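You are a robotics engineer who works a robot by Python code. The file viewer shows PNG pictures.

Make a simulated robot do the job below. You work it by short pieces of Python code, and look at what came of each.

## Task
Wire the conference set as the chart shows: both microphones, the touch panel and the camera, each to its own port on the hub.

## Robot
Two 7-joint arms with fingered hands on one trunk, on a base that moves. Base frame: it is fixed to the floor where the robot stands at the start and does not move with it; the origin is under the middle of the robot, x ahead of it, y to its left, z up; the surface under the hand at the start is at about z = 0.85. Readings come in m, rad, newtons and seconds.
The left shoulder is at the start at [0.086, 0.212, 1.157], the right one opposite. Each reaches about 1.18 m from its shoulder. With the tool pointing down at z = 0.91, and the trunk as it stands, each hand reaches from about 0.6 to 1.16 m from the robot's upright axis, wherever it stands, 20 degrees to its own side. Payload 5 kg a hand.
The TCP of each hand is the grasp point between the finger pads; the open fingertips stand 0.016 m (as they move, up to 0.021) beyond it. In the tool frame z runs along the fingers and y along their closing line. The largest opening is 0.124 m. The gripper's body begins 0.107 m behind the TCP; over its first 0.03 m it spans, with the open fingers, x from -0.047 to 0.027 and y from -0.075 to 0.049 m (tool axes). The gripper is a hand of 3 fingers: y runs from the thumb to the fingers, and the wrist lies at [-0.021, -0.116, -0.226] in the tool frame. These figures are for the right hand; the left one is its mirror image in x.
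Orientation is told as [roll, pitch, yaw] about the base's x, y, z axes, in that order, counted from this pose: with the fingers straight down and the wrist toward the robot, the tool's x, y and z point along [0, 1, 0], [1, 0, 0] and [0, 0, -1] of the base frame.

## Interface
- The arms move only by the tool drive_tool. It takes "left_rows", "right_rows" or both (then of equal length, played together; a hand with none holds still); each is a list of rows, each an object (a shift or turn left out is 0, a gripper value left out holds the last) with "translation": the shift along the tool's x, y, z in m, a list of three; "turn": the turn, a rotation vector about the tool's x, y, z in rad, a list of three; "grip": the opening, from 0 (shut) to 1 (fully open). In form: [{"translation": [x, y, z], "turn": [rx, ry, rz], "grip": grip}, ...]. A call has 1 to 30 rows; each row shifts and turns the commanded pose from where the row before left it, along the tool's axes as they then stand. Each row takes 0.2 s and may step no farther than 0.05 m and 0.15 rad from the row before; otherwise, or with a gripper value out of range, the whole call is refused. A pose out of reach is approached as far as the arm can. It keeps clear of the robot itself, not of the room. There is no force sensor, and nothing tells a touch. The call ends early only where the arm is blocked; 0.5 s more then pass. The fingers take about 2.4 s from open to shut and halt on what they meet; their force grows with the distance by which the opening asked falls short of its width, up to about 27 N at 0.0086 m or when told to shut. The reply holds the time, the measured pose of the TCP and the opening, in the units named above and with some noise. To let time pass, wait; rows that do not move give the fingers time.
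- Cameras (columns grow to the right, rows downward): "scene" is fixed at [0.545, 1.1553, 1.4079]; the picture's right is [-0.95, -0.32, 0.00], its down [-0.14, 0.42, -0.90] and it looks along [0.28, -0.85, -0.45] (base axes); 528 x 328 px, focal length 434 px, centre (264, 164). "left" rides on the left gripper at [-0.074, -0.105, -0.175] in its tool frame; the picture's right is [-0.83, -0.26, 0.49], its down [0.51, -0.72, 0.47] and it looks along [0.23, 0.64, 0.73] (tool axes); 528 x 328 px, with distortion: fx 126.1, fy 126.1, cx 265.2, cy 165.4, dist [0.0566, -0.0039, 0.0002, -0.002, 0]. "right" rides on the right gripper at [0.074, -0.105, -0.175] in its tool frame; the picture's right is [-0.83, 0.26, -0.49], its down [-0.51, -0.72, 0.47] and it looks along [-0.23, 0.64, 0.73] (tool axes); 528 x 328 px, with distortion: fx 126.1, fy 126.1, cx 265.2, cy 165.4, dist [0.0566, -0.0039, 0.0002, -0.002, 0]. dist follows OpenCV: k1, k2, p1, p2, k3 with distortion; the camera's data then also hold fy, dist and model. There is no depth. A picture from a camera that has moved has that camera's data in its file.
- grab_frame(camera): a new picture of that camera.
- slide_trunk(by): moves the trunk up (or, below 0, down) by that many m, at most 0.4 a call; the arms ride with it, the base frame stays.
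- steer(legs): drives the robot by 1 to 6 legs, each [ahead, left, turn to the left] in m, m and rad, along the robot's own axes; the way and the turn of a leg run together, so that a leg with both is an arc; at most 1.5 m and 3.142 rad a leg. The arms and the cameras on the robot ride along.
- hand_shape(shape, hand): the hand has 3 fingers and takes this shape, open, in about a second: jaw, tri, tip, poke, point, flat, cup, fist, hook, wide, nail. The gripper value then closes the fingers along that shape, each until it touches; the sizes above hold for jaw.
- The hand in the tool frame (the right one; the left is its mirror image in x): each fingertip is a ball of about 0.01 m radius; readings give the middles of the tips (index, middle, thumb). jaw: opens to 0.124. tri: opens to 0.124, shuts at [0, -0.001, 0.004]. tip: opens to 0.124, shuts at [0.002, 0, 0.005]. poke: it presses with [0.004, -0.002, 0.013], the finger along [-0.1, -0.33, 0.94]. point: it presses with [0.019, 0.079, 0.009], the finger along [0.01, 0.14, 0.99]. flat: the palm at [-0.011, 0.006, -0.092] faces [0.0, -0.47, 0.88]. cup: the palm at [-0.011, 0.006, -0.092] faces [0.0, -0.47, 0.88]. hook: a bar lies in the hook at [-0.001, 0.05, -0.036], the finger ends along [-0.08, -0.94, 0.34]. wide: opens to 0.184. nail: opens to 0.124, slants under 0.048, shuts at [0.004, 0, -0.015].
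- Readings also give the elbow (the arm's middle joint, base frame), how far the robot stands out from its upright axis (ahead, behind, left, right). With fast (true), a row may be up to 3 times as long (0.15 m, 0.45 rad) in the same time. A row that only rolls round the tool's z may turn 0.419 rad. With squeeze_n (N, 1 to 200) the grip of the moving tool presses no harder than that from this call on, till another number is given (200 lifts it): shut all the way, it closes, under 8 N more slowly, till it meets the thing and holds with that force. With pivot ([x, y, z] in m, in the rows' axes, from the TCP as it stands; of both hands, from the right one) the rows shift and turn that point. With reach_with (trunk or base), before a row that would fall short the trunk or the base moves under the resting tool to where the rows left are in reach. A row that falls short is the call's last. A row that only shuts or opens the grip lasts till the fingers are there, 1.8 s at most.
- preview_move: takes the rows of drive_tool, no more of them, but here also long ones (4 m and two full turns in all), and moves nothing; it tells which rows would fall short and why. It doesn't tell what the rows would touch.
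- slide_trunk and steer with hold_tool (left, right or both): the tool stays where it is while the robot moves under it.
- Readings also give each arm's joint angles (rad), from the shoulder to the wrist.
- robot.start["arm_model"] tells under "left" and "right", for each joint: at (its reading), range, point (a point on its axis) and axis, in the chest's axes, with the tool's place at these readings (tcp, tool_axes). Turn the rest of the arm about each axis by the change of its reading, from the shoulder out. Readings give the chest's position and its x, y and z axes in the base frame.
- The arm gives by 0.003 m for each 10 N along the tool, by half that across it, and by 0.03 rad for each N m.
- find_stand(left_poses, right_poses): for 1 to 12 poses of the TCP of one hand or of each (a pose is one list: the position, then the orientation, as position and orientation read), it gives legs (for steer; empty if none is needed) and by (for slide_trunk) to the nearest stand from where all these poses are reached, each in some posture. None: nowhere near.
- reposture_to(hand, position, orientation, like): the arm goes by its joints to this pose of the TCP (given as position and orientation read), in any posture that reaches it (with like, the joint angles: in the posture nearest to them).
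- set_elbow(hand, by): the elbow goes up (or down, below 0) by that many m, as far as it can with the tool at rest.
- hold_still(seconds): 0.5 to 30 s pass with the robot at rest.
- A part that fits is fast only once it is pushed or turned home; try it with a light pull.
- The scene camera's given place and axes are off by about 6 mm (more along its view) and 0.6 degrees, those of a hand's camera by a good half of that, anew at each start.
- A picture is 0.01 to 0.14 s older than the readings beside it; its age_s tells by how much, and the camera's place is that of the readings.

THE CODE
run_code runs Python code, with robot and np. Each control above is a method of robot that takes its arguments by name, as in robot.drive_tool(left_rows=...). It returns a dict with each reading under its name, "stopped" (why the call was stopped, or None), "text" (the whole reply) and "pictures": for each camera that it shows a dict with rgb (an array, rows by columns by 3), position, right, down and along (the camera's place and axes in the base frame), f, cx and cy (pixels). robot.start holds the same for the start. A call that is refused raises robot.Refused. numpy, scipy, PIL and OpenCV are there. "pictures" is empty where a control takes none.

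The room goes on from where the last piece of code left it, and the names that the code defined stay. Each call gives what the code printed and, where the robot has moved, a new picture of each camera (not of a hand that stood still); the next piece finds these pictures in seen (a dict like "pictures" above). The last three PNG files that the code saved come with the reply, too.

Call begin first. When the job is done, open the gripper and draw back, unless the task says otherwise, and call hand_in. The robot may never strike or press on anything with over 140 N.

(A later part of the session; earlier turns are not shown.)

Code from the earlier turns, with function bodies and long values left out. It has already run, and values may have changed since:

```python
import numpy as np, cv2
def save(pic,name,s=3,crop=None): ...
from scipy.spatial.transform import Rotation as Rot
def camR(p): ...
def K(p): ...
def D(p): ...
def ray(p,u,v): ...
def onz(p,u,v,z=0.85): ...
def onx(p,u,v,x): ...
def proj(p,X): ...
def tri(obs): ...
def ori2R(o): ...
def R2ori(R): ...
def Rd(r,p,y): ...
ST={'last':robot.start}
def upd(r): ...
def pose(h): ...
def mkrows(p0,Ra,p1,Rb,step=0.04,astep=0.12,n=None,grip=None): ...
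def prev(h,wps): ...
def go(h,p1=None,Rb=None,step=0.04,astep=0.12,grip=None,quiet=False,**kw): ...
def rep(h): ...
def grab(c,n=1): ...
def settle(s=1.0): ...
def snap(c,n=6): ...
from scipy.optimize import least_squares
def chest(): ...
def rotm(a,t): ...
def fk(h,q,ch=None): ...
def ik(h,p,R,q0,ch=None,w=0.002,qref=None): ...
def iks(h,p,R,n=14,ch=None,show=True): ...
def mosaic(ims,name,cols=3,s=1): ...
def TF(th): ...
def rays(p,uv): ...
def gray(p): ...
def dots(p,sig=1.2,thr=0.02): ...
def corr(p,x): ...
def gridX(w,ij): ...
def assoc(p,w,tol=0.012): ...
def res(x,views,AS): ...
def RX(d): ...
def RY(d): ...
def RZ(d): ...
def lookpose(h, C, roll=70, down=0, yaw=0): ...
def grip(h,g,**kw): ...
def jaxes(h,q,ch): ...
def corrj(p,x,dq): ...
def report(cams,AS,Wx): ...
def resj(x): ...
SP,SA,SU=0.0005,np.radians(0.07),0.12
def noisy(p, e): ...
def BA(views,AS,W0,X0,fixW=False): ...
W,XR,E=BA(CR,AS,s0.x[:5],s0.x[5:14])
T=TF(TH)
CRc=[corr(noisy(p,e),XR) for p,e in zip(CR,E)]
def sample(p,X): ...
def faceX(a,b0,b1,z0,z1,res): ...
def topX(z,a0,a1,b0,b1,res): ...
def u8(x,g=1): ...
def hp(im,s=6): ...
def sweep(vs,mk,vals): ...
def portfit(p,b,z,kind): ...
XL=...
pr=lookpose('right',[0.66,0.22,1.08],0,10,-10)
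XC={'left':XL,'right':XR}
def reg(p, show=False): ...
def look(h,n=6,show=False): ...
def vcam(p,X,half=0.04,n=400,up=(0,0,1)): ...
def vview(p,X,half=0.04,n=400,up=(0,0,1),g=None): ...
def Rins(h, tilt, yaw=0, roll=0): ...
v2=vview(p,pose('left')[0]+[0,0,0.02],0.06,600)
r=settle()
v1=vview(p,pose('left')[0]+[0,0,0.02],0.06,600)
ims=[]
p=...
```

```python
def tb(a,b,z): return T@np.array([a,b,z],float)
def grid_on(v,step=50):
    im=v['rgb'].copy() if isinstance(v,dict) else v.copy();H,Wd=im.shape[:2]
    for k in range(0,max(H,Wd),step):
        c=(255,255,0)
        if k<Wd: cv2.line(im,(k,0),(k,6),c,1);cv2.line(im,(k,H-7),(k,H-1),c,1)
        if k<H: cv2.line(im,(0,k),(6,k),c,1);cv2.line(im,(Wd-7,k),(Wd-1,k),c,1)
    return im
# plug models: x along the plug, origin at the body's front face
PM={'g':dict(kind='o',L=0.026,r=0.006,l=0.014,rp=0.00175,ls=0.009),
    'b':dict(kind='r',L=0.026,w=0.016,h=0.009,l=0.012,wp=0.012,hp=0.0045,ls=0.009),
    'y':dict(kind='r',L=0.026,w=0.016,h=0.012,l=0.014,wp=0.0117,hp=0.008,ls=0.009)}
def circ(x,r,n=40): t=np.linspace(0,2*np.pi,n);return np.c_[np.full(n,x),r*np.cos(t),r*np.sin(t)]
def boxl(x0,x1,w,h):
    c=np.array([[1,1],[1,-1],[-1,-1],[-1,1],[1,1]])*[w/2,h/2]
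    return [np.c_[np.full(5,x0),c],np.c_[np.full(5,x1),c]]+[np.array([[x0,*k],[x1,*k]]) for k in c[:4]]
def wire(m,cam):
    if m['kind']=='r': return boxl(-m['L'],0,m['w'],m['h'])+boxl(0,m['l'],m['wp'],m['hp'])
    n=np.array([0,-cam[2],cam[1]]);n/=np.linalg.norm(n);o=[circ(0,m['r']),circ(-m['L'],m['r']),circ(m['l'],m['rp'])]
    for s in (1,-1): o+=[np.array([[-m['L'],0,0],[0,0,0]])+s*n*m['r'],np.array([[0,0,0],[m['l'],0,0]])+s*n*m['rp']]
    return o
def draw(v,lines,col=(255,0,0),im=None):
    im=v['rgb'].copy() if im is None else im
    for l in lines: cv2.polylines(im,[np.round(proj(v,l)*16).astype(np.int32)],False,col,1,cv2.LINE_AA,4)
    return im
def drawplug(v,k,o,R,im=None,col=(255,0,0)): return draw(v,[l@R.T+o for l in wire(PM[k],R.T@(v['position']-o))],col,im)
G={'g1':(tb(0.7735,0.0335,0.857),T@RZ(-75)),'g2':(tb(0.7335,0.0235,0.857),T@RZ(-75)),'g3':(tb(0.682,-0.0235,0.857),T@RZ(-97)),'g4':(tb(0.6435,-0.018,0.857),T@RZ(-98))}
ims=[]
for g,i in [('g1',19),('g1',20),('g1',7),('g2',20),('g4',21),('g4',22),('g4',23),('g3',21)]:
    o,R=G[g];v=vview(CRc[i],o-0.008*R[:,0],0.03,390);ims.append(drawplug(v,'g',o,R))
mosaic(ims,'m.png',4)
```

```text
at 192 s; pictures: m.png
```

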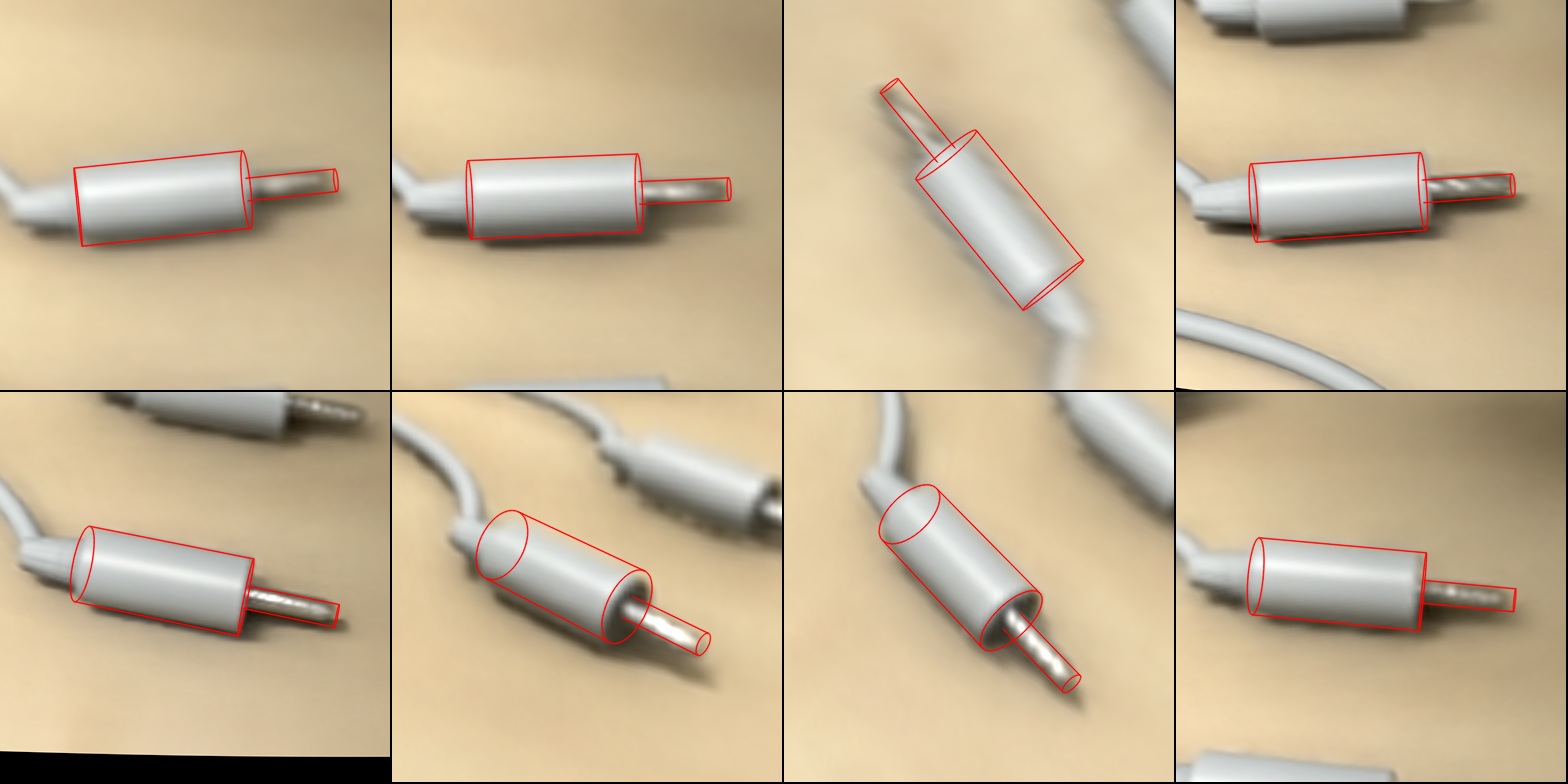

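```python
ZT=0.851
PIN={'right':np.array([0.001,-0.0003,0.0046]),'left':np.array([-0.001,-0.0003,0.0046])}
def fine(h,p,R,tol=0.0005,n=3,step=0.03,**kw):
    p=np.array(p,float)
    for i in range(n):
        r=go(h,p,R,step=step,quiet=True,**kw)
        if r.get('stopped'): break
        settle(0.8);p0,Ra=pose(h);e=np.linalg.norm(p0-p);ea=np.degrees(Rot.from_matrix(Ra.T@R).magnitude())
        if e<tol and ea<0.25: break
    p0,Ra=pose(h);print('fine',h,i,'err mm',((p0-p)@T*1000).round(1),'deg',np.degrees(Rot.from_matrix(Ra@R.T).as_rotvec()@T).round(2),'q',np.round(ST['last'][h+'_joint angles'],2))
def graspose(h,o,Rp,tilt=20,back=0.016,z=ZT+0.0105):
    d=Rp[:,0];psi=np.degrees(np.arctan2(d[1],d[0]))
    R=RZ(psi)@RY(-tilt)@Rd(0,0,90 if h=='right' else -90)
    c=o-back*d;c[2]=z
    return c-R@PIN[h],R
pg,Rg=graspose('right',*G['g1']);print(pg,np.degrees(R2ori(Rg)))
prev('right',[([0.80,0.05,1.02],Rd(-25,0,20)),(pg+[0,0,0.04],Rg),(pg,Rg),(pg+[0,0,0.08],Rg),(tb(0.88,-0.107,0.92),Rins('right',20)),(tb(0.93,-0.107,0.895),Rins('right',20))])
go('right',[0.80,0.05,1.02],Rd(-25,0,20),grip=0.16)
fine('right',pg+[0,0,0.03],Rg);print(ST['last']['right_grip_width'],ST['last']['right_fingertips'])
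p=look('right',show=True)
def tips(p,h): return p[h+'_p']+p[h+'_tips']@p[h+'_R'].T
def drawtips(v,tp,im=None,col=(0,255,0)):
    im=v['rgb'].copy() if im is None else im
    for c in tp[[0,2]]:
        u=proj(v,c)[0];r=v['f']*0.01/np.linalg.norm(c-v['position']);cv2.circle(im,tuple(np.round(u*16).astype(int)),int(r*16),col,1,cv2.LINE_AA,4)
    return im
v=vview(p,pg+[0,0,0.012],0.05,500);im=drawtips(v,tips(p,'right'),drawplug(v,'g',*G['g1']))
mosaic([im],'m.png',1)
```

```text
[ 0.7709 -0.0144  0.8662] [-20.       0.      10.2357]
every row is in reach
right fingertips at the last pose, as now bent (base frame): [[0.917, -0.168, 0.89], [0.909, -0.188, 0.954], [0.916, -0.201, 0.894]]
right [0.7971 0.0483 1.0243] [-24.8  -0.1  19.9] w 0.0193 elb [ 0.5459 -0.343   1.1914] q [2.194, 0.354, -1.484, 1.731, 0.881, -1.623, 0.829]
fine right 2 err mm [2.1 1.7 0.1] deg [ 0.26 -0.29  0.08] q [ 2.03  0.49 -1.54  1.86  0.75 -1.6   1.06]
0.0193 [[0.0019, 0.0203, 0.0053], [-0.013, -0.0046, -0.0559], [0.0007, -0.0218, 0.0027]]
right dots 64 [-0.07 -0.22 -0.01] [ 0.01 -0.04 -0.01]
at 198 s; pictures: scene, right, m.png
```

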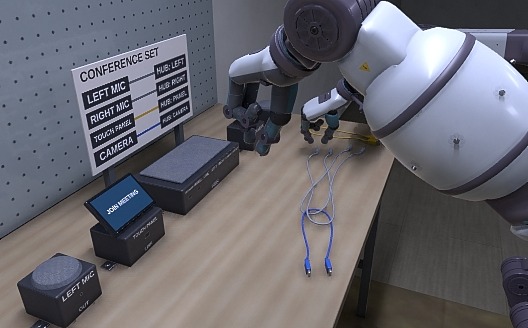

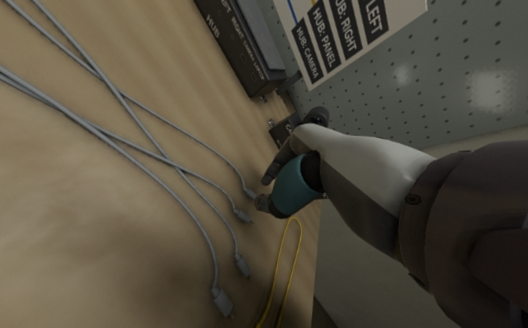

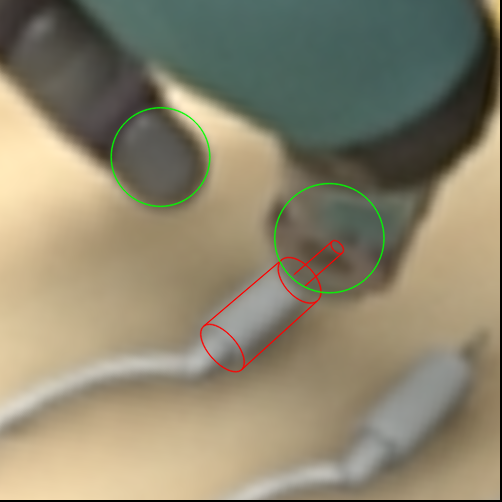

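```python
def err(h,p,R):
    p0,Ra=pose(h);return ((p0-p)@T*1000).round(1),np.degrees(Rot.from_matrix(Ra@R.T).as_rotvec()@T).round(2)
def nudge(h,d=(0,0,0),rv=(0,0,0),n=1,**kw):
    # d in mm, rv in degrees, both in the table frame
    p0,Ra=pose(h);rows=mkrows(p0,Ra,p0+T@np.array(d,float)/1000,Rot.from_rotvec(T@np.radians(rv)).as_matrix()@Ra,n=n)
    return upd(robot.drive_tool(**{h+'_rows':rows},**kw))
pt=pg+[0,0,0.03]
def log(tag): print(tag,ST['last']['t'],*err('right',pt,Rg),ST['last']['right_joint angles'],ST['last']['chest position'])
for i in range(3): settle(0.7);log('hold')
for d in ([0,0,0],[-1,0,0],[-1,0,0],[0,-1,0],[0,-1,0],[0,0,-1],[0,0,1],[2,0,0],[-2,0,0]):
    nudge('right',d);log(str(d));settle(1.0);log('   s')
```

```text
hold 198.6 [2.1 1.6 0.1] [ 0.26 -0.29  0.08] [2.03, 0.487, -1.541, 1.855, 0.749, -1.602, 1.058] [0.0698, -0.0005, 1.1706]
hold 199.3 [2.1 1.6 0.1] [ 0.26 -0.29  0.08] [2.03, 0.487, -1.541, 1.855, 0.749, -1.602, 1.058] [0.0698, -0.0005, 1.1706]
hold 200.0 [2.1 1.6 0.1] [ 0.26 -0.29  0.08] [2.03, 0.487, -1.541, 1.855, 0.749, -1.602, 1.058] [0.0698, -0.0005, 1.1706]
[0, 0, 0] 200.3 [2.1 1.6 0.1] [ 0.26 -0.29  0.08] [2.03, 0.487, -1.541, 1.855, 0.749, -1.602, 1.058] [0.0698, -0.0005, 1.1706]
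   s 201.3 [2.1 1.6 0.1] [ 0.26 -0.29  0.08] [2.03, 0.487, -1.541, 1.855, 0.749, -1.602, 1.058] [0.0698, -0.0005, 1.1706]
[-1, 0, 0] 201.8 [-1.  -0.2  0.7] [ 0.43 -0.48  0.02] [2.03, 0.489, -1.539, 1.862, 0.749, -1.604, 1.059] [0.0697, -0.0005, 1.1706]
   s 202.8 [-0.9 -0.1  0.7] [ 0.26 -0.29  0.08] [2.03, 0.489, -1.539, 1.862, 0.749, -1.604, 1.059] [0.0698, -0.0005, 1.1706]
[-1, 0, 0] 203.4 [-1.8 -0.1  0.1] [ 0.26 -0.29  0.08] [2.03, 0.49, -1.539, 1.866, 0.749, -1.606, 1.061] [0.0698, -0.0005, 1.1706]
   s 204.4 [-1.7 -0.1  0.1] [ 0.15 -0.32  0.08] [2.03, 0.49, -1.539, 1.864, 0.749, -1.606, 1.061] [0.0698, -0.0005, 1.1706]
[0, -1, 0] 204.9 [-2.  -1.7  0. ] [ 0.15 -0.32  0.08] [2.028, 0.494, -1.539, 1.868, 0.749, -1.606, 1.061] [0.0698, -0.0005, 1.1706]
   s 205.9 [-2.  -1.6 -0.1] [ 0.26 -0.29  0.08] [2.028, 0.494, -1.539, 1.868, 0.749, -1.606, 1.061] [0.0698, -0.0005, 1.1706]
[0, -1, 0] 206.2 [-2.  -1.6  0. ] [ 0.26 -0.29  0.08] [2.028, 0.492, -1.539, 1.868, 0.749, -1.606, 1.061] [0.0698, -0.0005, 1.1706]
   s 207.2 [-2.  -1.6  0. ] [ 0.26 -0.29  0.08] [2.028, 0.492, -1.539, 1.868, 0.749, -1.606, 1.061] [0.0698, -0.0005, 1.1706]
[0, 0, -1] 207.7 [-2.  -1.9 -0.1] [ 0.26 -0.29  0.08] [2.028, 0.496, -1.539, 1.868, 0.747, -1.604, 1.059] [0.0698, -0.0005, 1.1706]
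   s 208.7 [-2.  -1.9  0. ] [ 0.15 -0.32  0.08] [2.028, 0.494, -1.539, 1.868, 0.747, -1.604, 1.059] [0.0698, -0.0005, 1.1706]
[0, 0, 1] 209.2 [-0.9 -2.3  0. ] [ 0.15 -0.32  0.08] [2.028, 0.494, -1.539, 1.868, 0.749, -1.606, 1.059] [0.0698, -0.0005, 1.1706]
   s 210.2 [-0.8 -2.4  0. ] [ 0.26 -0.29  0.08] [2.028, 0.496, -1.539, 1.868, 0.749, -1.606, 1.059] [0.0698, -0.0005, 1.1706]
[2, 0, 0] 210.7 [ 0.2 -1.7 -0.3] [ 0.15 -0.32  0.08] [2.028, 0.492, -1.538, 1.862, 0.749, -1.604, 1.056] [0.0698, -0.0005, 1.1706]
   s 211.7 [-0.  -1.8 -0.3] [ 0.26 -0.29  0.08] [2.028, 0.492, -1.538, 1.862, 0.749, -1.604, 1.056] [0.0698, -0.0005, 1.1706]
[-2, 0, 0] 212.5 [-1.5 -1.2 -1.1] [ 0.26 -0.29  0.08] [2.033, 0.492, -1.55, 1.866, 0.75, -1.599, 1.066] [0.069, 0.0005, 1.1728]
   s 213.5 [-1.4 -1.3 -0.9] [ 0.26 -0.29  0.08] [2.033, 0.492, -1.55, 1.866, 0.75, -1.599, 1.065] [0.0689, 0.0005, 1.1728]
at 213 s; pictures: scene, right
```

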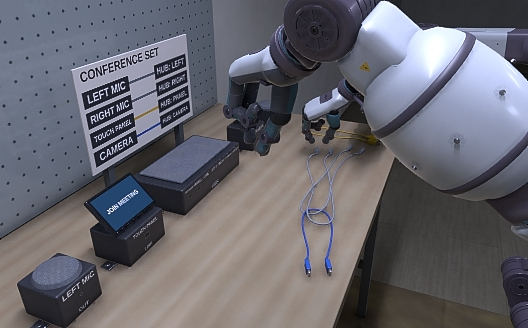

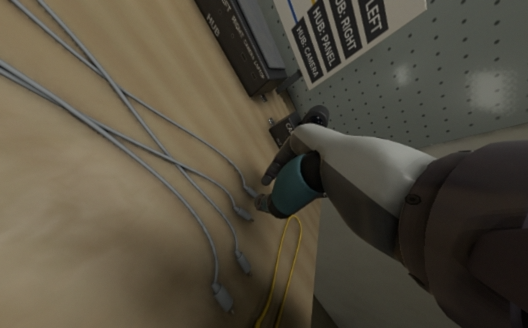

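```python
nudge('right',[1.7,2,-15],n=3);settle(0.8);print(err('right',pg,Rg))
nudge('right',[0,0,-15],n=4);settle(0.8);print(err('right',pg,Rg))
p=look('right',show=True);v=vview(p,pg,0.04,500);im1=drawtips(v,tips(p,'right'),drawplug(v,'g',*G['g1']));print(tips(p,'right')@T)
r=grip('right',0.0,squeeze_n=20);r=settle(1.0);print(r['right_grip_width'],r['right_fingertips'],err('right',pg,Rg))
p=look('right',show=True);v=vview(p,pg,0.04,500);im2=drawtips(v,tips(p,'right'),drawplug(v,'g',*G['g1']));print(tips(p,'right')@T)
mosaic([im1,im2],'m.png',2)
```

```text
(array([-0.9,  0.8, 16.4]), array([ 0.26, -0.29,  0.08]))
(array([-0.4,  1.4,  1.4]), array([ 0.23, -0.41, -0.04]))
right dots 71 [-0.61 -1.23 -0.51] [-0.07  0.03  0.01]
[[0.7875 0.0547 0.8624]
 [0.762  0.0551 0.924 ]
 [0.7476 0.0439 0.8642]]
0.0015 [[0.0047, 0.0082, 0.0051], [-0.0138, -0.0041, -0.0616], [-0.0016, -0.0103, 0.0026]] (array([-0.8,  1.4,  3. ]), array([ 0.33, -0.33,  0.08]))
right dots 70 [-0.47 -0.79 -0.51] [0.06 0.04 0.03]
[[0.7756 0.055  0.8624]
 [0.7619 0.0565 0.9313]
 [0.759  0.0452 0.8667]]
at 219 s; pictures: scene, right, m.png
```

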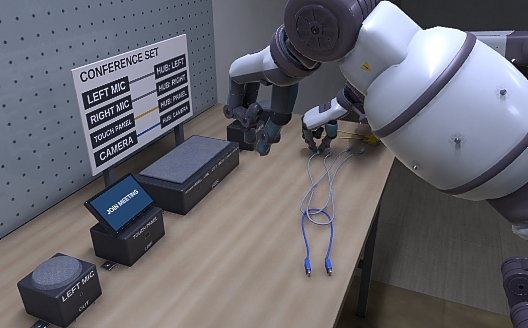

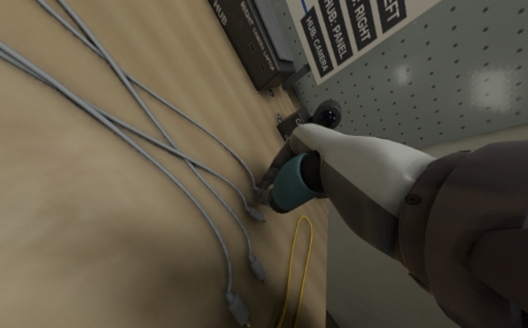

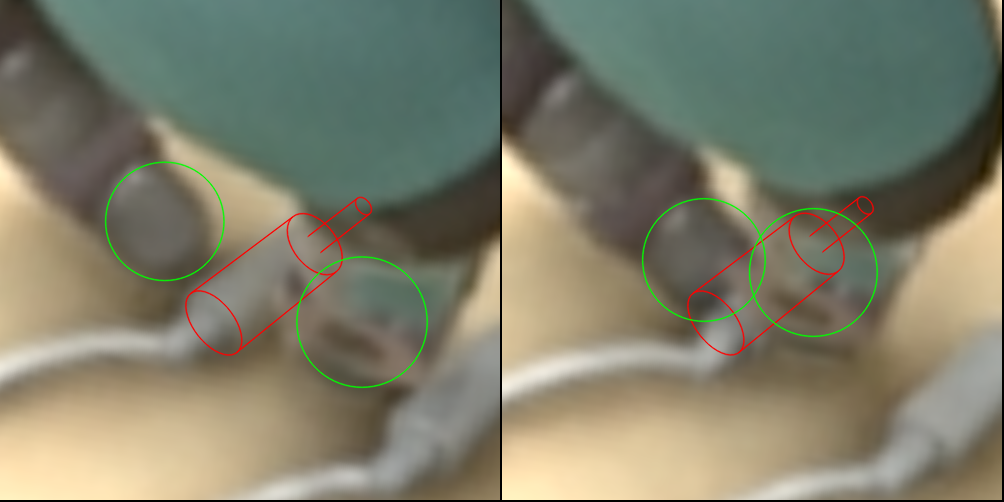

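```python
r=grip('right',0.16);r=settle(1.0);print(r['right_grip_width'],r['right_fingertips'],err('right',pg,Rg))
p=look('right',show=True);v=vview(p,pg,0.04,500);im1=drawtips(v,tips(p,'right'),drawplug(v,'g',*G['g1']));print(tips(p,'right')@T)
mosaic([im1,v],'m.png',2)
```

```text
0.0197 [[0.0027, 0.0153, 0.0042], [-0.0123, -0.0036, -0.0681], [0.0003, -0.0146, 0.0013]] (array([-0.8,  1. ,  0.1]), array([ 0.33, -0.33,  0.08]))
right dots 69 [-0.47 -0.83 -0.62] [-0.01  0.06  0.05]
[[0.7828 0.0548 0.8609]
 [0.7614 0.0598 0.9339]
 [0.7542 0.0458 0.8643]]
at 222 s; pictures: scene, right, m.png
```

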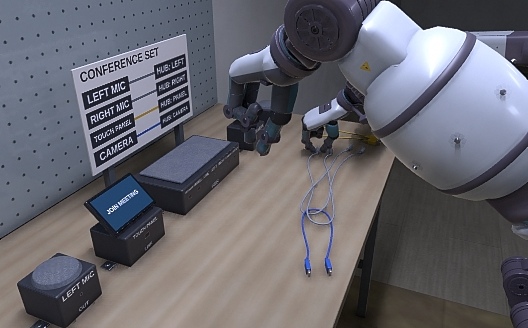

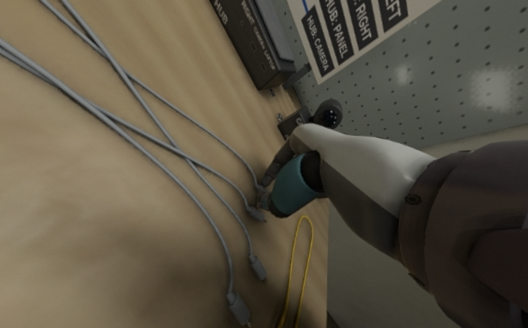

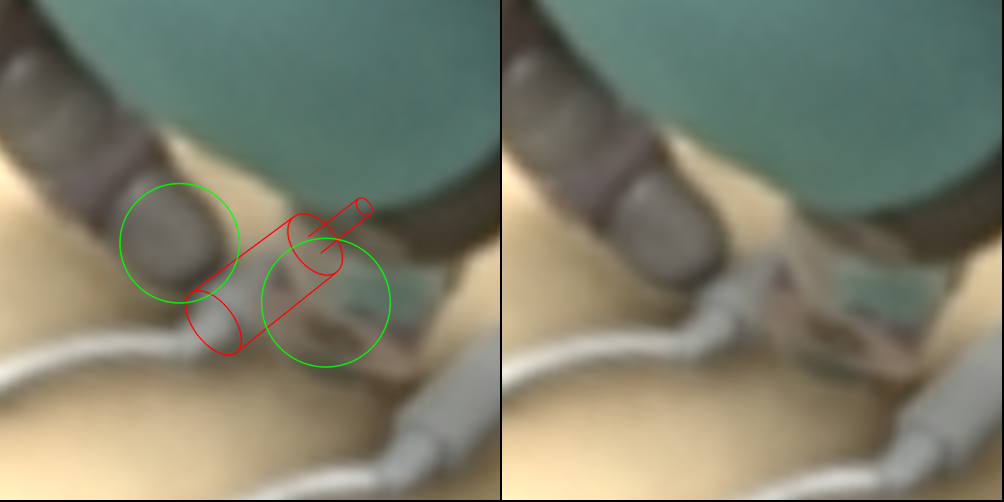

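```python
def fl(tag,h='right'):
    r=ST['last'];f=np.array(r[h+'_fingertips']);print(tag,r['t'],'w',r[h+'_grip_width'],'gap %.1f'%(np.linalg.norm(f[0]-f[2])*1000),(f*1000).round(1).tolist())
settle(2);fl('wait')
grip('right',0.2);settle(0.5);fl('0.2')
nudge('right',[0,0,30],n=4);settle(1);fl('up')
for g in (0.16,0.12,0.08,0.04,0.0,0.04,0.08,0.12,0.16,0.2,0.16):
    grip('right',g);settle(0.7);fl(g)
```

```text
wait 224.3 w 0.0175 gap 41.1 [[1.9, 19.8, 6.4], [-12.0, -4.5, -56.6], [0.0, -21.2, 4.0]]
0.2 225.5 w 0.0284 gap 39.7 [[2.6, 20.8, 4.2], [-11.9, -4.0, -58.6], [-0.4, -18.8, 3.3]]
up 227.7 w 0.0269 gap 45.4 [[2.1, 22.5, 4.7], [-13.8, -3.7, -57.0], [0.1, -22.8, 3.9]]
0.16 229.7 w 0.018 gap 40.6 [[2.8, 19.6, 6.2], [-12.1, -5.3, -56.6], [0.3, -20.9, 4.1]]
0.12 231.1 w 0.0147 gap 36.5 [[1.7, 17.7, 4.5], [-13.3, -4.9, -55.7], [0.5, -18.8, 3.8]]
0.08 232.6 w 0.0094 gap 30.3 [[3.3, 15.2, 5.5], [-12.7, -4.1, -57.5], [0.2, -14.9, 3.6]]
0.04 234.2 w 0.0038 gap 25.6 [[2.6, 11.7, 6.3], [-12.3, -4.3, -57.4], [0.1, -13.7, 4.4]]
0.0 235.6 w 0.0 gap 14.2 [[4.9, 5.3, 4.5], [-13.9, -3.9, -66.3], [-0.1, -7.9, 3.5]]
0.04 237.3 w 0.0049 gap 25.7 [[3.3, 13.0, 4.5], [-12.8, -3.4, -57.0], [0.0, -12.5, 4.1]]
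0.08 238.6 w 0.0087 gap 30.4 [[3.1, 14.2, 4.6], [-12.8, -3.4, -57.0], [0.7, -16.1, 3.3]]
0.12 239.9 w 0.0145 gap 34.7 [[1.4, 16.8, 5.0], [-12.8, -3.4, -57.0], [0.1, -17.9, 3.9]]
0.16 241.2 w 0.0179 gap 40.0 [[2.2, 19.0, 5.1], [-12.8, -3.4, -57.0], [0.5, -20.9, 3.6]]
0.2 242.5 w 0.0234 gap 44.7 [[1.8, 21.6, 5.2], [-12.8, -3.4, -57.0], [-1.2, -23.0, 3.7]]
0.16 243.9 w 0.0203 gap 40.6 [[2.2, 20.0, 5.1], [-12.1, -5.2, -55.8], [0.6, -20.5, 2.8]]
at 244 s; pictures: scene, right
```

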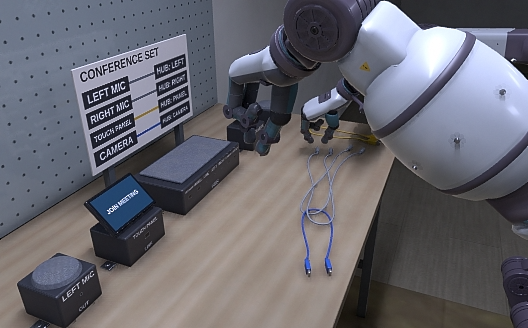

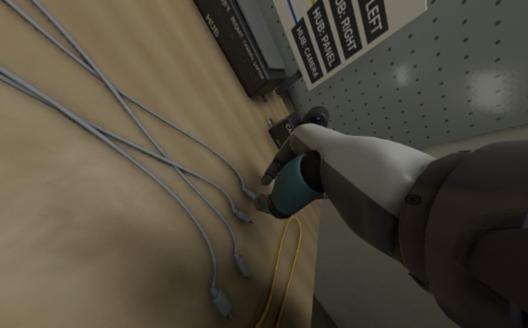

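```python
def pinchframe(h):
    sg=1 if h=='right' else -1
    u=np.array([sg*0.0022,0.0317,0.0015]);u/=np.linalg.norm(u);z=np.array([0,0,1.])-u*u[2];z/=np.linalg.norm(z)
    return np.array([sg*0.0015,-0.0004,0.0044]),np.stack([np.cross(u,z),u,z],1)
def graspose(h,o,Rp,tilt=20,back=0.016,z=ZT+0.010):
    d=Rp[:,0];psi=np.degrees(np.arctan2(d[1],d[0]));c0,F=pinchframe(h)
    R=RZ(psi)@RY(-tilt)@Rd(0,0,90 if h=='right' else -90)@F.T
    c=o-back*d;c[2]=z
    return c-R@c0,R
p=look('right',show=True);v=vview(p,G['g1'][0],0.04,500);im0=drawtips(v,tips(p,'right'),drawplug(v,'g',*G['g1']))
pg,Rg=graspose('right',*G['g1'],tilt=20,back=0.015)
go('right',pg+[0,0,0.015],Rg,step=0.01);settle(1);print(err('right',pg,Rg))
p=look('right',show=True);e=(pg-p['right_p'])@T*1000;print(e)
nudge('right',[e[0],e[1],e[2]+3],n=3);settle(0.8)
for i in range(4):
    p=look('right');print((tips(p,'right')[[0,2]]@T).round(4).tolist(),err('right',pg,Rg)[0])
    if i<3: nudge('right',[0,0,-1.5]);settle(0.8)
v=vview(p,pg,0.04,500);im1=drawtips(v,tips(p,'right'),drawplug(v,'g',*G['g1']))
mosaic([im0,im1],'m.png',2)
```

```text
right dots 65 [ 0.08 -0.29 -0.51] [0.02 0.01 0.03]
right [ 0.7694 -0.0154  0.882 ] [-20.2  -3.8   7.7] w 0.0203 elb [ 0.5214 -0.4036  1.1067] q [2.002, 0.487, -1.564, 1.881, 0.661, -1.625, 1.14]
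(array([-1.8,  0.6, 16.6]), array([-0.37,  0.03,  0.23]))
right dots 68 [-0.35 -0.94 -0.2 ] [ 0.04 -0.05 -0.1 ]
[  2.0359   0.4025 -16.4315]
[[0.7903, 0.0513, 0.864], [0.7508, 0.0419, 0.8642]] [ 0.9 -0.2  3.6]
[[0.79, 0.0519, 0.8639], [0.7521, 0.041, 0.8631]] [0.5 0.2 3.6]
[[0.7901, 0.0514, 0.8636], [0.7507, 0.0418, 0.8636]] [ 0.7 -0.2  3.2]
[[0.7898, 0.0529, 0.8633], [0.7507, 0.0421, 0.8642]] [0.1 0.7 2.5]
at 251 s; pictures: scene, right, m.png
```

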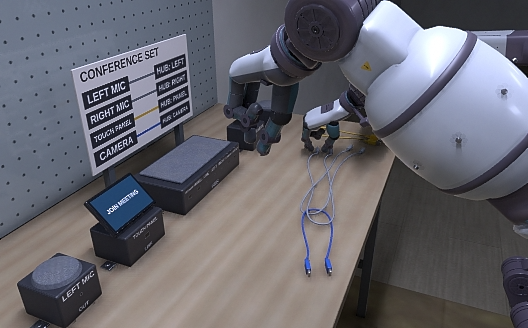

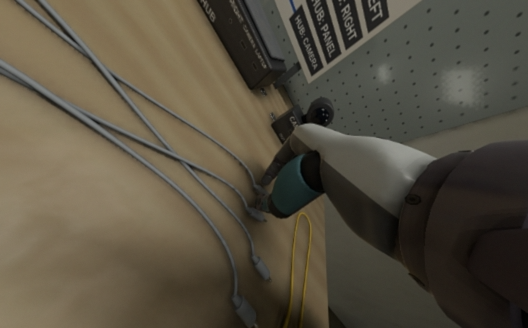

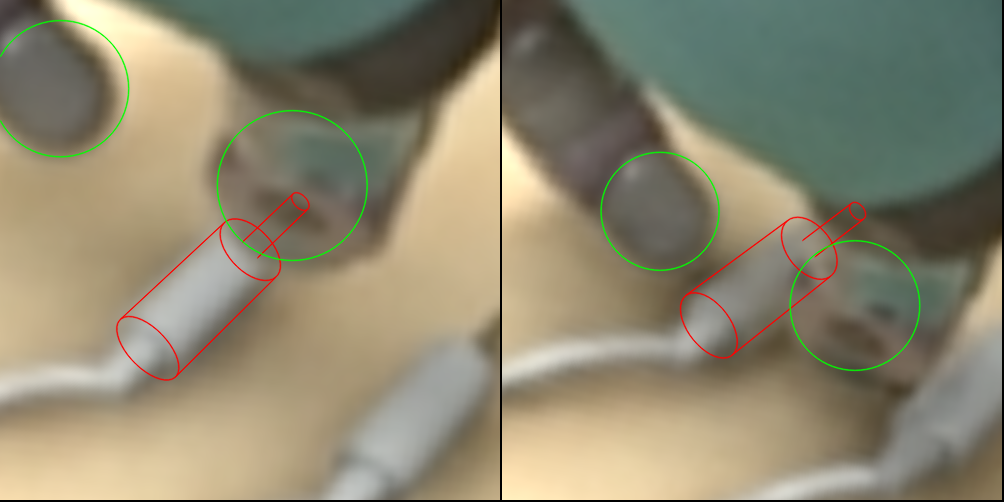

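```python
nudge('right',[0,0,20],n=3);settle(0.5)
pg,Rg=graspose('right',*G['g1'],tilt=0,back=0.015)
go('right',pg+[0,0,0.015],Rg,step=0.01,astep=0.06);settle(1);print(err('right',pg,Rg))
p=look('right',show=True);e=(pg-p['right_p'])@T*1000;print(e)
nudge('right',[e[0],e[1],e[2]+5],n=3);settle(0.8)
for i in range(4):
    p=look('right');print((tips(p,'right')[[0,2]]@T).round(4).tolist(),err('right',pg,Rg)[0],((p['right_p']-pg)@T*1000).round(1))
    if i<3: nudge('right',[0,0,-1.5]);settle(0.8)
v=vview(p,pg,0.04,500);im1=drawtips(v,tips(p,'right'),drawplug(v,'g',*G['g1']))
mosaic([im1],'m.png',1)
```

```text
right [ 0.7725 -0.017   0.88  ] [ 0.2 -2.6  6.2] w 0.0202 elb [ 0.4867 -0.4622  1.0764] q [1.911, 0.627, -1.435, 1.915, 0.764, -1.361, 1.208]
(array([ 1.3,  1. , 14.9]), array([-0.04,  0.11, -0.02]))
right dots 65 [ 0.59 -0.64  0.01] [-0.07 -0.    0.01]
[ -1.9627  -0.4038 -14.9008]
[[0.787, 0.0517, 0.8621], [0.7476, 0.0408, 0.8617]] [-1.7 -0.2  1.5] [-2.5 -0.9  0.8]
[[0.7866, 0.0519, 0.8619], [0.7473, 0.041, 0.8616]] [-2.1  0.   1.3] [-2.8 -0.7  0.7]
[[0.7875, 0.0517, 0.8624], [0.7478, 0.0416, 0.8624]] [-1.3 -0.3  1.9] [-1.9 -0.9  1.2]
[[0.7874, 0.0516, 0.8621], [0.7477, 0.0419, 0.8627]] [-1.4 -0.3  1.5] [-2.1 -1.   0.9]
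at 261 s; pictures: scene, right, m.png
```

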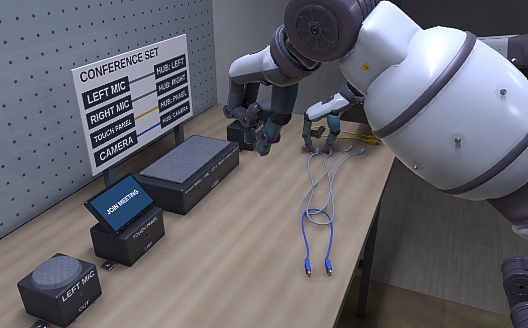

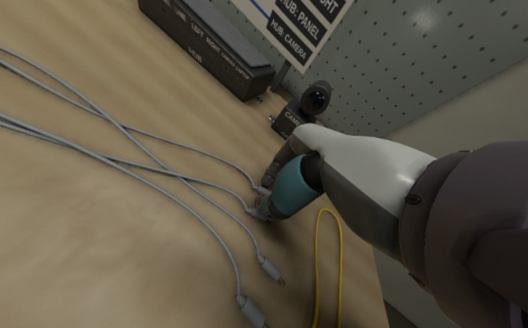

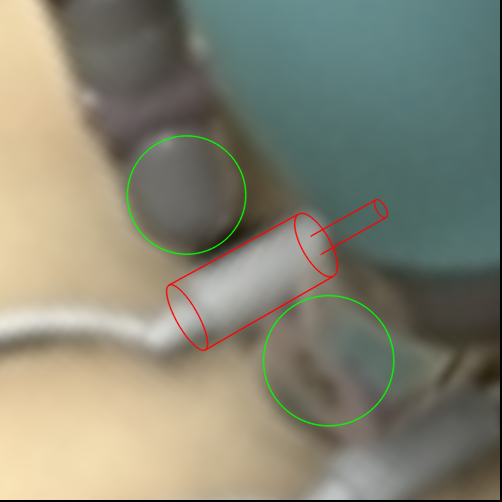

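```python
nudge('right',[1.5,0.5,4.0]);settle(0.8);print(err('right',pg,Rg))
grip('right',0.0,squeeze_n=5);fl('shut');settle(1.0);fl('shut');print(err('right',pg,Rg))
p=look('right');v=vview(p,pg,0.04,500);im1=drawtips(v,tips(p,'right'),drawplug(v,'g',*G['g1']))
nudge('right',[0,0,24],n=4);settle(0.6);fl('up');print(err('right',pg,Rg))
p=look('right');v=vview(p,pg+[0,0,0.024],0.04,500);im2=drawtips(v,tips(p,'right'),drawplug(v,'g',G['g1'][0]+p['right_p']-pg,G['g1'][1]))
mosaic([im1,im2],'m.png',2)
```

```text
(array([-0.1,  1.8,  3.3]), array([-0.08,  0.05,  0.15]))
shut 263.7 w 0.0043 gap 23.0 [[3.0, 9.9, 5.1], [-12.8, -4.9, -63.5], [-0.5, -12.7, 2.9]]
shut 264.7 w 0.0043 gap 23.0 [[3.0, 9.9, 5.1], [-11.3, -3.5, -67.6], [-0.5, -12.7, 2.9]]
(array([-0. ,  1.8,  3.6]), array([-0.08,  0.05,  0.15]))
up 266.5 w 0.0001 gap 17.2 [[4.5, 7.4, 4.9], [-12.3, -5.1, -65.8], [0.1, -9.2, 4.0]]
(array([ 2.4,  1.3, 27.6]), array([-0.1 ,  0.16,  0.04]))
at 266 s; pictures: scene, right, m.png
```

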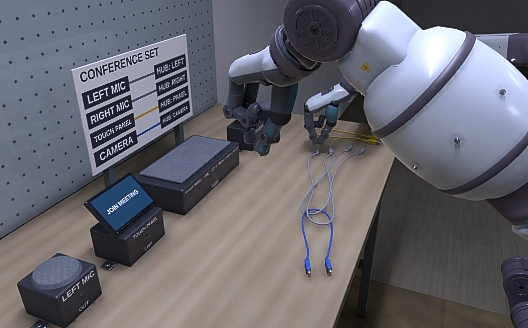

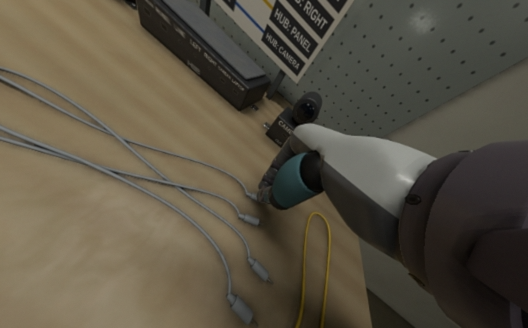

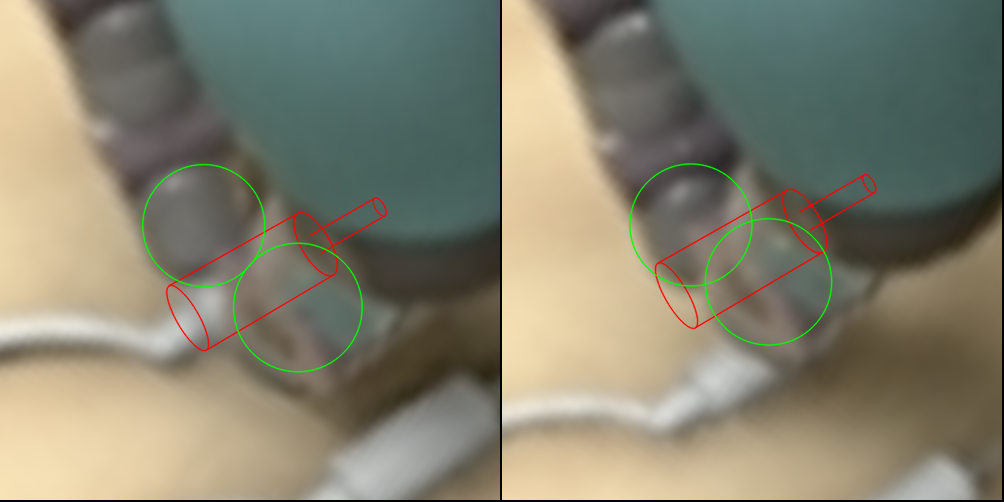

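```python
grip('right',0.16,squeeze_n=200)
nudge('right',[0,0,20],n=2);settle(1.5)
p0=look('right');P0=p0['right_p'].copy();M0=pose('right')[0];cum=np.zeros(3)
for d in [[0,0,-1.5]]*5+[[0,0,1.5]]*5+[[1.5,0,0]]*3+[[-1.5,0,0]]*3+[[0,1.5,0]]*3+[[0,-1.5,0]]*3+[[0,0,-10],[0,0,10],[0,0,-10]]:
    t0=ST['last']['t'];nudge('right',d);t1=ST['last']['t'];settle(0.6);cum+=d;p=look('right',3)
    print(cum,'dt %.1f'%(t1-t0),'meas-cmd',((pose('right')[0]-M0)@T*1000-cum).round(1),'vis-cmd',((p['right_p']-P0)@T*1000-cum).round(1),ST['last']['chest position'],ST['last']['right_joint angles'][:4])
```

```text
[ 0.   0.  -1.5] dt 0.5 meas-cmd [ 0.3  0.9 -0.4] vis-cmd [-2.1  0.9 -2.6] [0.0674, 0.0006, 1.1739] [1.943, 0.627, -1.405, 1.922]
[ 0.  0. -3.] dt 0.6 meas-cmd [ 0.1  1.3 -0.7] vis-cmd [-0.9  1.7 -1.8] [0.0674, 0.0006, 1.1739] [1.939, 0.627, -1.405, 1.922]
[ 0.   0.  -4.5] dt 0.5 meas-cmd [ 0.1  0.8 -1.2] vis-cmd [-0.4  0.7 -2.7] [0.0674, 0.0006, 1.1739] [1.937, 0.627, -1.407, 1.922]
[ 0.  0. -6.] dt 0.4 meas-cmd [0.1 0.8 0.4] vis-cmd [-1.4  1.  -0.2] [0.0674, 0.0006, 1.1739] [1.936, 0.627, -1.407, 1.922]
[ 0.   0.  -7.5] dt 0.6 meas-cmd [ 2.1 -0.  -0.2] vis-cmd [ 1.1  0.4 -1. ] [0.0674, 0.0006, 1.1739] [1.934, 0.625, -1.408, 1.918]
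[ 0.  0. -6.] dt 0.5 meas-cmd [1.6 2.5 0.1] vis-cmd [ 1.2  2.3 -0.5] [0.0674, 0.0006, 1.1739] [1.934, 0.623, -1.407, 1.918]
[ 0.   0.  -4.5] dt 0.4 meas-cmd [ 2.6  2.3 -1.1] vis-cmd [ 1.2  2.5 -2.4] [0.0674, 0.0006, 1.1739] [1.936, 0.625, -1.405, 1.918]
[ 0.  0. -3.] dt 0.6 meas-cmd [ 1.3  1.  -0.3] vis-cmd [ 1.1  1.1 -0.5] [0.0671, 0.0004, 1.173] [1.948, 0.627, -1.414, 1.922]
[ 0.   0.  -1.5] dt 0.5 meas-cmd [ 1.5  0.7 -0.1] vis-cmd [ 0.6  1.1 -0.4] [0.0671, 0.0004, 1.173] [1.95, 0.627, -1.412, 1.922]
[0. 0. 0.] dt 0.4 meas-cmd [ 0.6  0.8 -0.1] vis-cmd [-0.9  1.1 -1.2] [0.0671, 0.0004, 1.173] [1.95, 0.627, -1.412, 1.922]
[1.5 0.  0. ] dt 0.5 meas-cmd [-0.6  1.1  0.3] vis-cmd [-2.1  1.  -0.4] [0.0671, 0.0004, 1.173] [1.95, 0.625, -1.41, 1.918]
[3. 0. 0.] dt 0.5 meas-cmd [ 0.1  2.7 -0.6] vis-cmd [-1.2  2.3 -1.4] [0.0671, 0.0004, 1.173] [1.95, 0.623, -1.41, 1.913]
[4.5 0.  0. ] dt 0.4 meas-cmd [ 0.1  0.7 -0.1] vis-cmd [-0.7  0.  -0.7] [0.0671, 0.0004, 1.173] [1.95, 0.623, -1.41, 1.909]
[3. 0. 0.] dt 0.6 meas-cmd [ 0.9  0.2 -0.7] vis-cmd [-0.3  0.9 -2.2] [0.0671, 0.0004, 1.173] [1.95, 0.625, -1.41, 1.915]
[1.5 0.  0. ] dt 0.7 meas-cmd [ 0.2  2.3 -0.9] vis-cmd [-1.   2.  -1.6] [0.0671, 0.0004, 1.173] [1.948, 0.625, -1.408, 1.918]
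[0. 0. 0.] dt 0.6 meas-cmd [0.7 0.7 0.6] vis-cmd [-1.2  0.1 -0. ] [0.0671, 0.0004, 1.173] [1.948, 0.627, -1.408, 1.923]
[0.  1.5 0. ] dt 0.5 meas-cmd [-0.2 -0.2 -1.5] vis-cmd [-1.  -0.4 -2.8] [0.0671, 0.0004, 1.173] [1.946, 0.623, -1.408, 1.92]
[0. 3. 0.] dt 0.5 meas-cmd [ 1.   1.4 -1.1] vis-cmd [-1.   1.3 -2.2] [0.0671, 0.0004, 1.173] [1.946, 0.62, -1.408, 1.918]
[0.  4.5 0. ] dt 0.4 meas-cmd [ 1.7  1.1 -0.3] vis-cmd [-0.1  1.7 -2. ] [0.0671, 0.0004, 1.173] [1.946, 0.618, -1.408, 1.918]
[0. 3. 0.] dt 0.5 meas-cmd [ 0.1  1.2 -1.3] vis-cmd [-1.2  1.  -2.5] [0.0671, 0.0004, 1.173] [1.946, 0.62, -1.407, 1.92]
[0.  1.5 0. ] dt 0.4 meas-cmd [-1.1  1.1 -0.9] vis-cmd [-2.5  2.3 -1.7] [0.0671, 0.0004, 1.173] [1.946, 0.623, -1.407, 1.923]
[0. 0. 0.] dt 0.7 meas-cmd [ 0.8  0.5 -0.6] vis-cmd [-0.8  0.2 -1.9] [0.0671, 0.0004, 1.173] [1.944, 0.627, -1.405, 1.923]
[  0.   0. -10.] dt 0.6 meas-cmd [-0.1  0.3 -0.4] vis-cmd [-1.2  0.6 -0.6] [0.0671, 0.0004, 1.173] [1.93, 0.627, -1.41, 1.923]
[0. 0. 0.] dt 0.7 meas-cmd [ 0.1  1.3 -0.1] vis-cmd [-1.5  1.4 -1.2] [0.0669, -0.0003, 1.1733] [1.948, 0.628, -1.412, 1.923]
[  0.   0. -10.] dt 0.6 meas-cmd [0.8 0.5 0.2] vis-cmd [-0.4  1.  -0.6] [0.0698, -0.0005, 1.1671] [1.948, 0.628, -1.408, 1.925]
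at 298 s; pictures: scene, right
```

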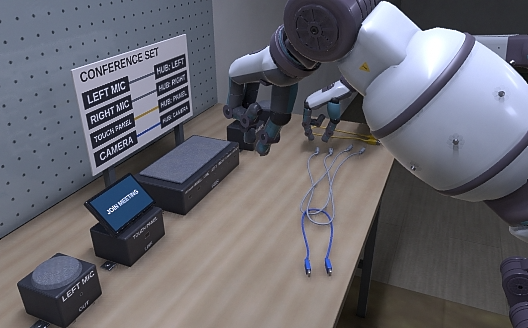

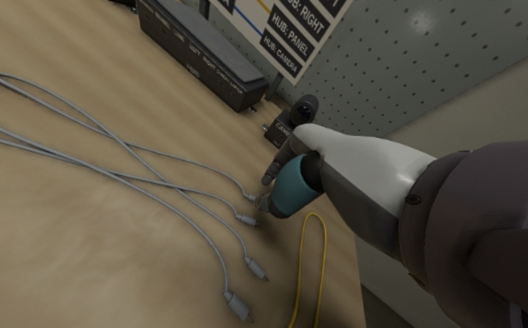

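```python
nudge('right',[0,0,60],n=3)
go('right',*lookpose('right',[0.64,0.03,1.0],70,30),step=0.03,grip=0.1);settle();pa=look('right',show=True)
ima=u8(sample(pa,topX(0.857,0.62,0.82,-0.06,0.14,0.0004)),1.5)
go('right',*lookpose('right',[0.70,0.17,1.03],30,10,0),step=0.03)
upd(robot.hand_shape(shape='nail',hand='left'));grip('left',0.18)
go('left',[0.82,0.32,1.10],Rins('left',0,0),step=0.03)
go('left',tb(0.82,0.26,0.985),Rins('left',0,20),step=0.02);r=settle();fl('nail','left')
p=look('right',show=True);v=vview(p,pose('left')[0]+[0,0,0.02],0.055,700)
mosaic([ima,drawtips(v,tips(p,'left'))],'m.png',2);print(p['position']@T)
```

```text
right [ 0.8447 -0.0907  0.9545] [-54.7   3.4  43.9] w 0.0101 elb [ 0.4988 -0.4486  1.1744] q [2.197, 0.599, -1.74, 1.911, 0.501, -1.344, 0.393]
right dots 68 [0.62 0.71 0.19] [0.09 0.03 0.05]
right [0.9086 0.0217 1.011 ] [-37.  -35.2  24.1] w 0.0102 elb [ 0.5365 -0.3741  1.1108] q [2.032, 0.422, -1.557, 1.758, 0.077, -1.422, 1.031]
left [0.8191 0.3167 1.1048] [ -0.1   0.2 -94.7] w 0.0227 elb [0.4668 0.504  1.1279] q [2.005, 0.716, -0.857, 1.134, 1.834, -1.864, -1.108]
left [0.8415 0.1934 0.9819] [  0.1  -0.2 -74.6] w 0.0227 elb [0.4606 0.4955 1.0499] q [1.806, 0.691, -0.894, 1.389, 1.644, -1.466, -0.7]
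nail 313.4 w 0.0227 gap 45.0 [[-5.6, 21.5, -14.9], [12.8, -4.0, -56.8], [-3.4, -23.4, -15.9]]
right dots 46 [ 1.38 -0.21  1.21] [ 0.03 -0.01 -0.12]
[0.7019 0.1698 1.0273]
at 313 s; pictures: scene, right, left, m.png
```

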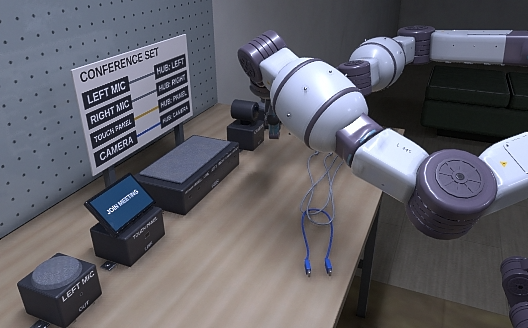

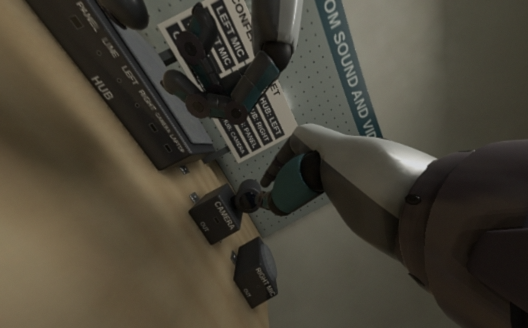

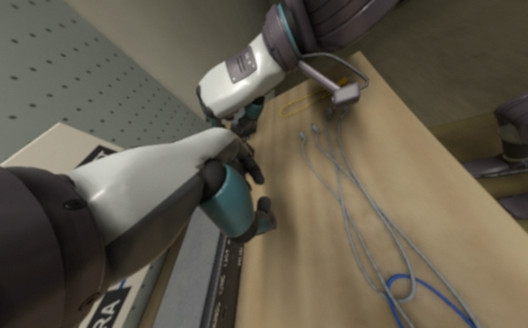

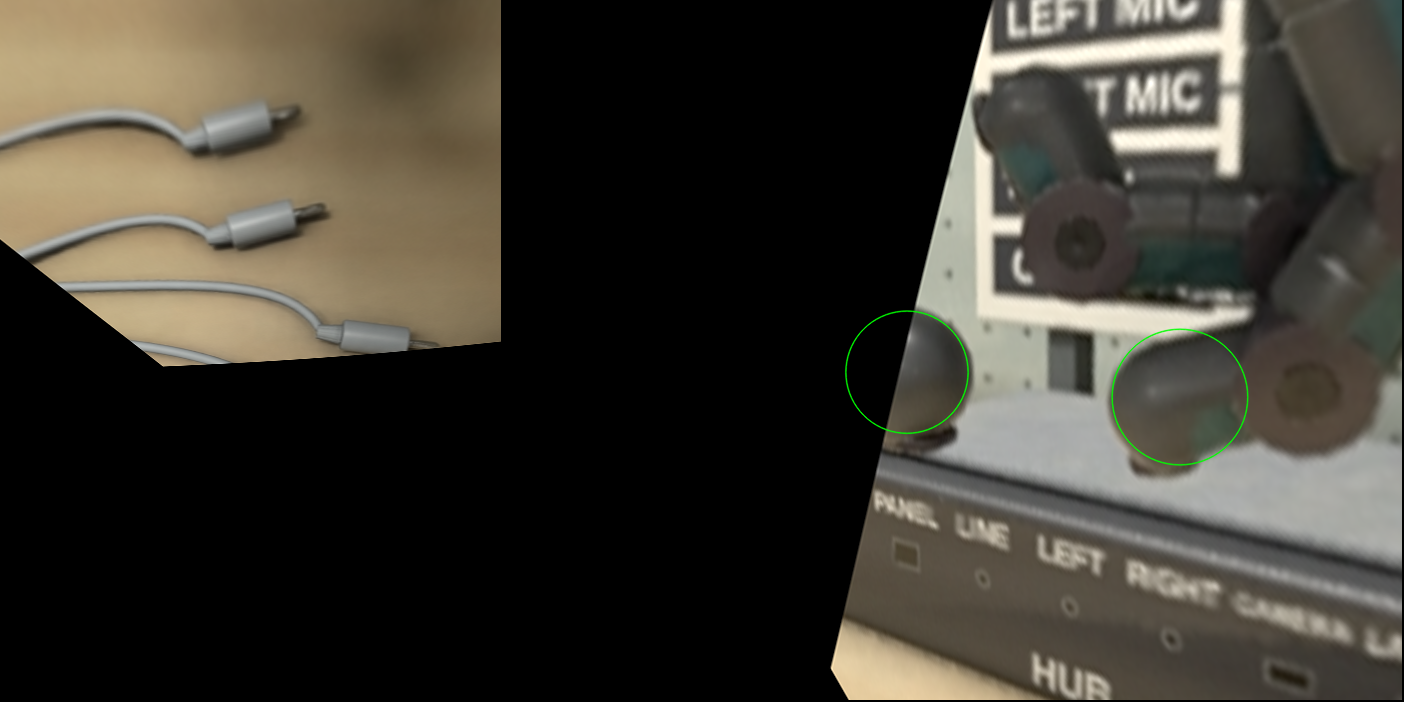

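```python
go('left',[0.80,0.42,1.10],Rins('left',10,30),quiet=True);go('left',[0.72,0.50,1.15],Rd(0,-10,-30),quiet=True)
def nailpose(h,o,Rp,back=0.015,hz=0.011,tilt=0):
    d=Rp[:,0];psi=np.degrees(np.arctan2(d[1],d[0]));sg=1 if h=='right' else -1
    R=RZ(psi)@RY(-tilt)@Rd(0,0,sg*90)
    c=o-back*d;c[2]=ZT+hz
    return c-R@np.array([sg*0.0037,-0.0005,-0.015]),R
pg,Rg=nailpose('right',*G['g1'])
upd(robot.hand_shape(shape='nail',hand='right'))
go('right',[0.80,-0.02,1.0],Rd(-10,-10,10),grip=0.16)
go('right',pg+[0,0,0.035],Rg,step=0.02);settle(1.2);fl('open');print(err('right',pg,Rg))
def descend(h,pg,Rg,dz):
    p=look(h,3);e=(pg-0.5*(p[h+'_p']+pose(h)[0]))@T*1000;ea=-err(h,pg,Rg)[1]
    nudge(h,[e[0],e[1],e[2]+dz],ea,n=max(1,int(abs(e[2]+dz)/5)));settle(0.8);print('descend',dz,*err(h,pg,Rg))
descend('right',pg,Rg,16);descend('right',pg,Rg,5)
p=look('right');v=vview(p,pg+[0,0,0.012],0.04,500);im1=drawtips(v,tips(p,'right'),drawplug(v,'g',*G['g1']));print((tips(p,'right')[[0,2]]@T).round(4).tolist())
mosaic([im1,v],'m.png',2)
```

```text
right [ 0.7987 -0.0211  1.0014] [ -9.7 -10.3  10.3] w 0.0341 elb [ 0.5089 -0.4416  1.1067] q [2.023, 0.572, -1.307, 1.92, 0.728, -1.545, 1.025]
right [ 0.7718 -0.0222  0.8786] [-0.4  0.1  9.9] w 0.0193 elb [ 0.4805 -0.4609  1.047 ] q [1.845, 0.618, -1.314, 1.892, 0.806, -1.403, 1.056]
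open 322.7 w 0.0193 gap 40.8 [[4.9, 19.7, -15.2], [-12.9, -3.9, -56.5], [2.4, -21.0, -16.6]]
(array([ 0. , -2.6, 31.8]), array([-0.4 , -0.05, -0.32]))
descend 16 [-0.5  1.6 17.5] [-0.12  0.21  0.19]
descend 5 [0.8 1.  4.7] [-0.14  0.32  0.19]
[[0.7901, 0.0545, 0.8669], [0.7514, 0.0414, 0.8686]]
at 326 s; pictures: scene, right, left, m.png
```

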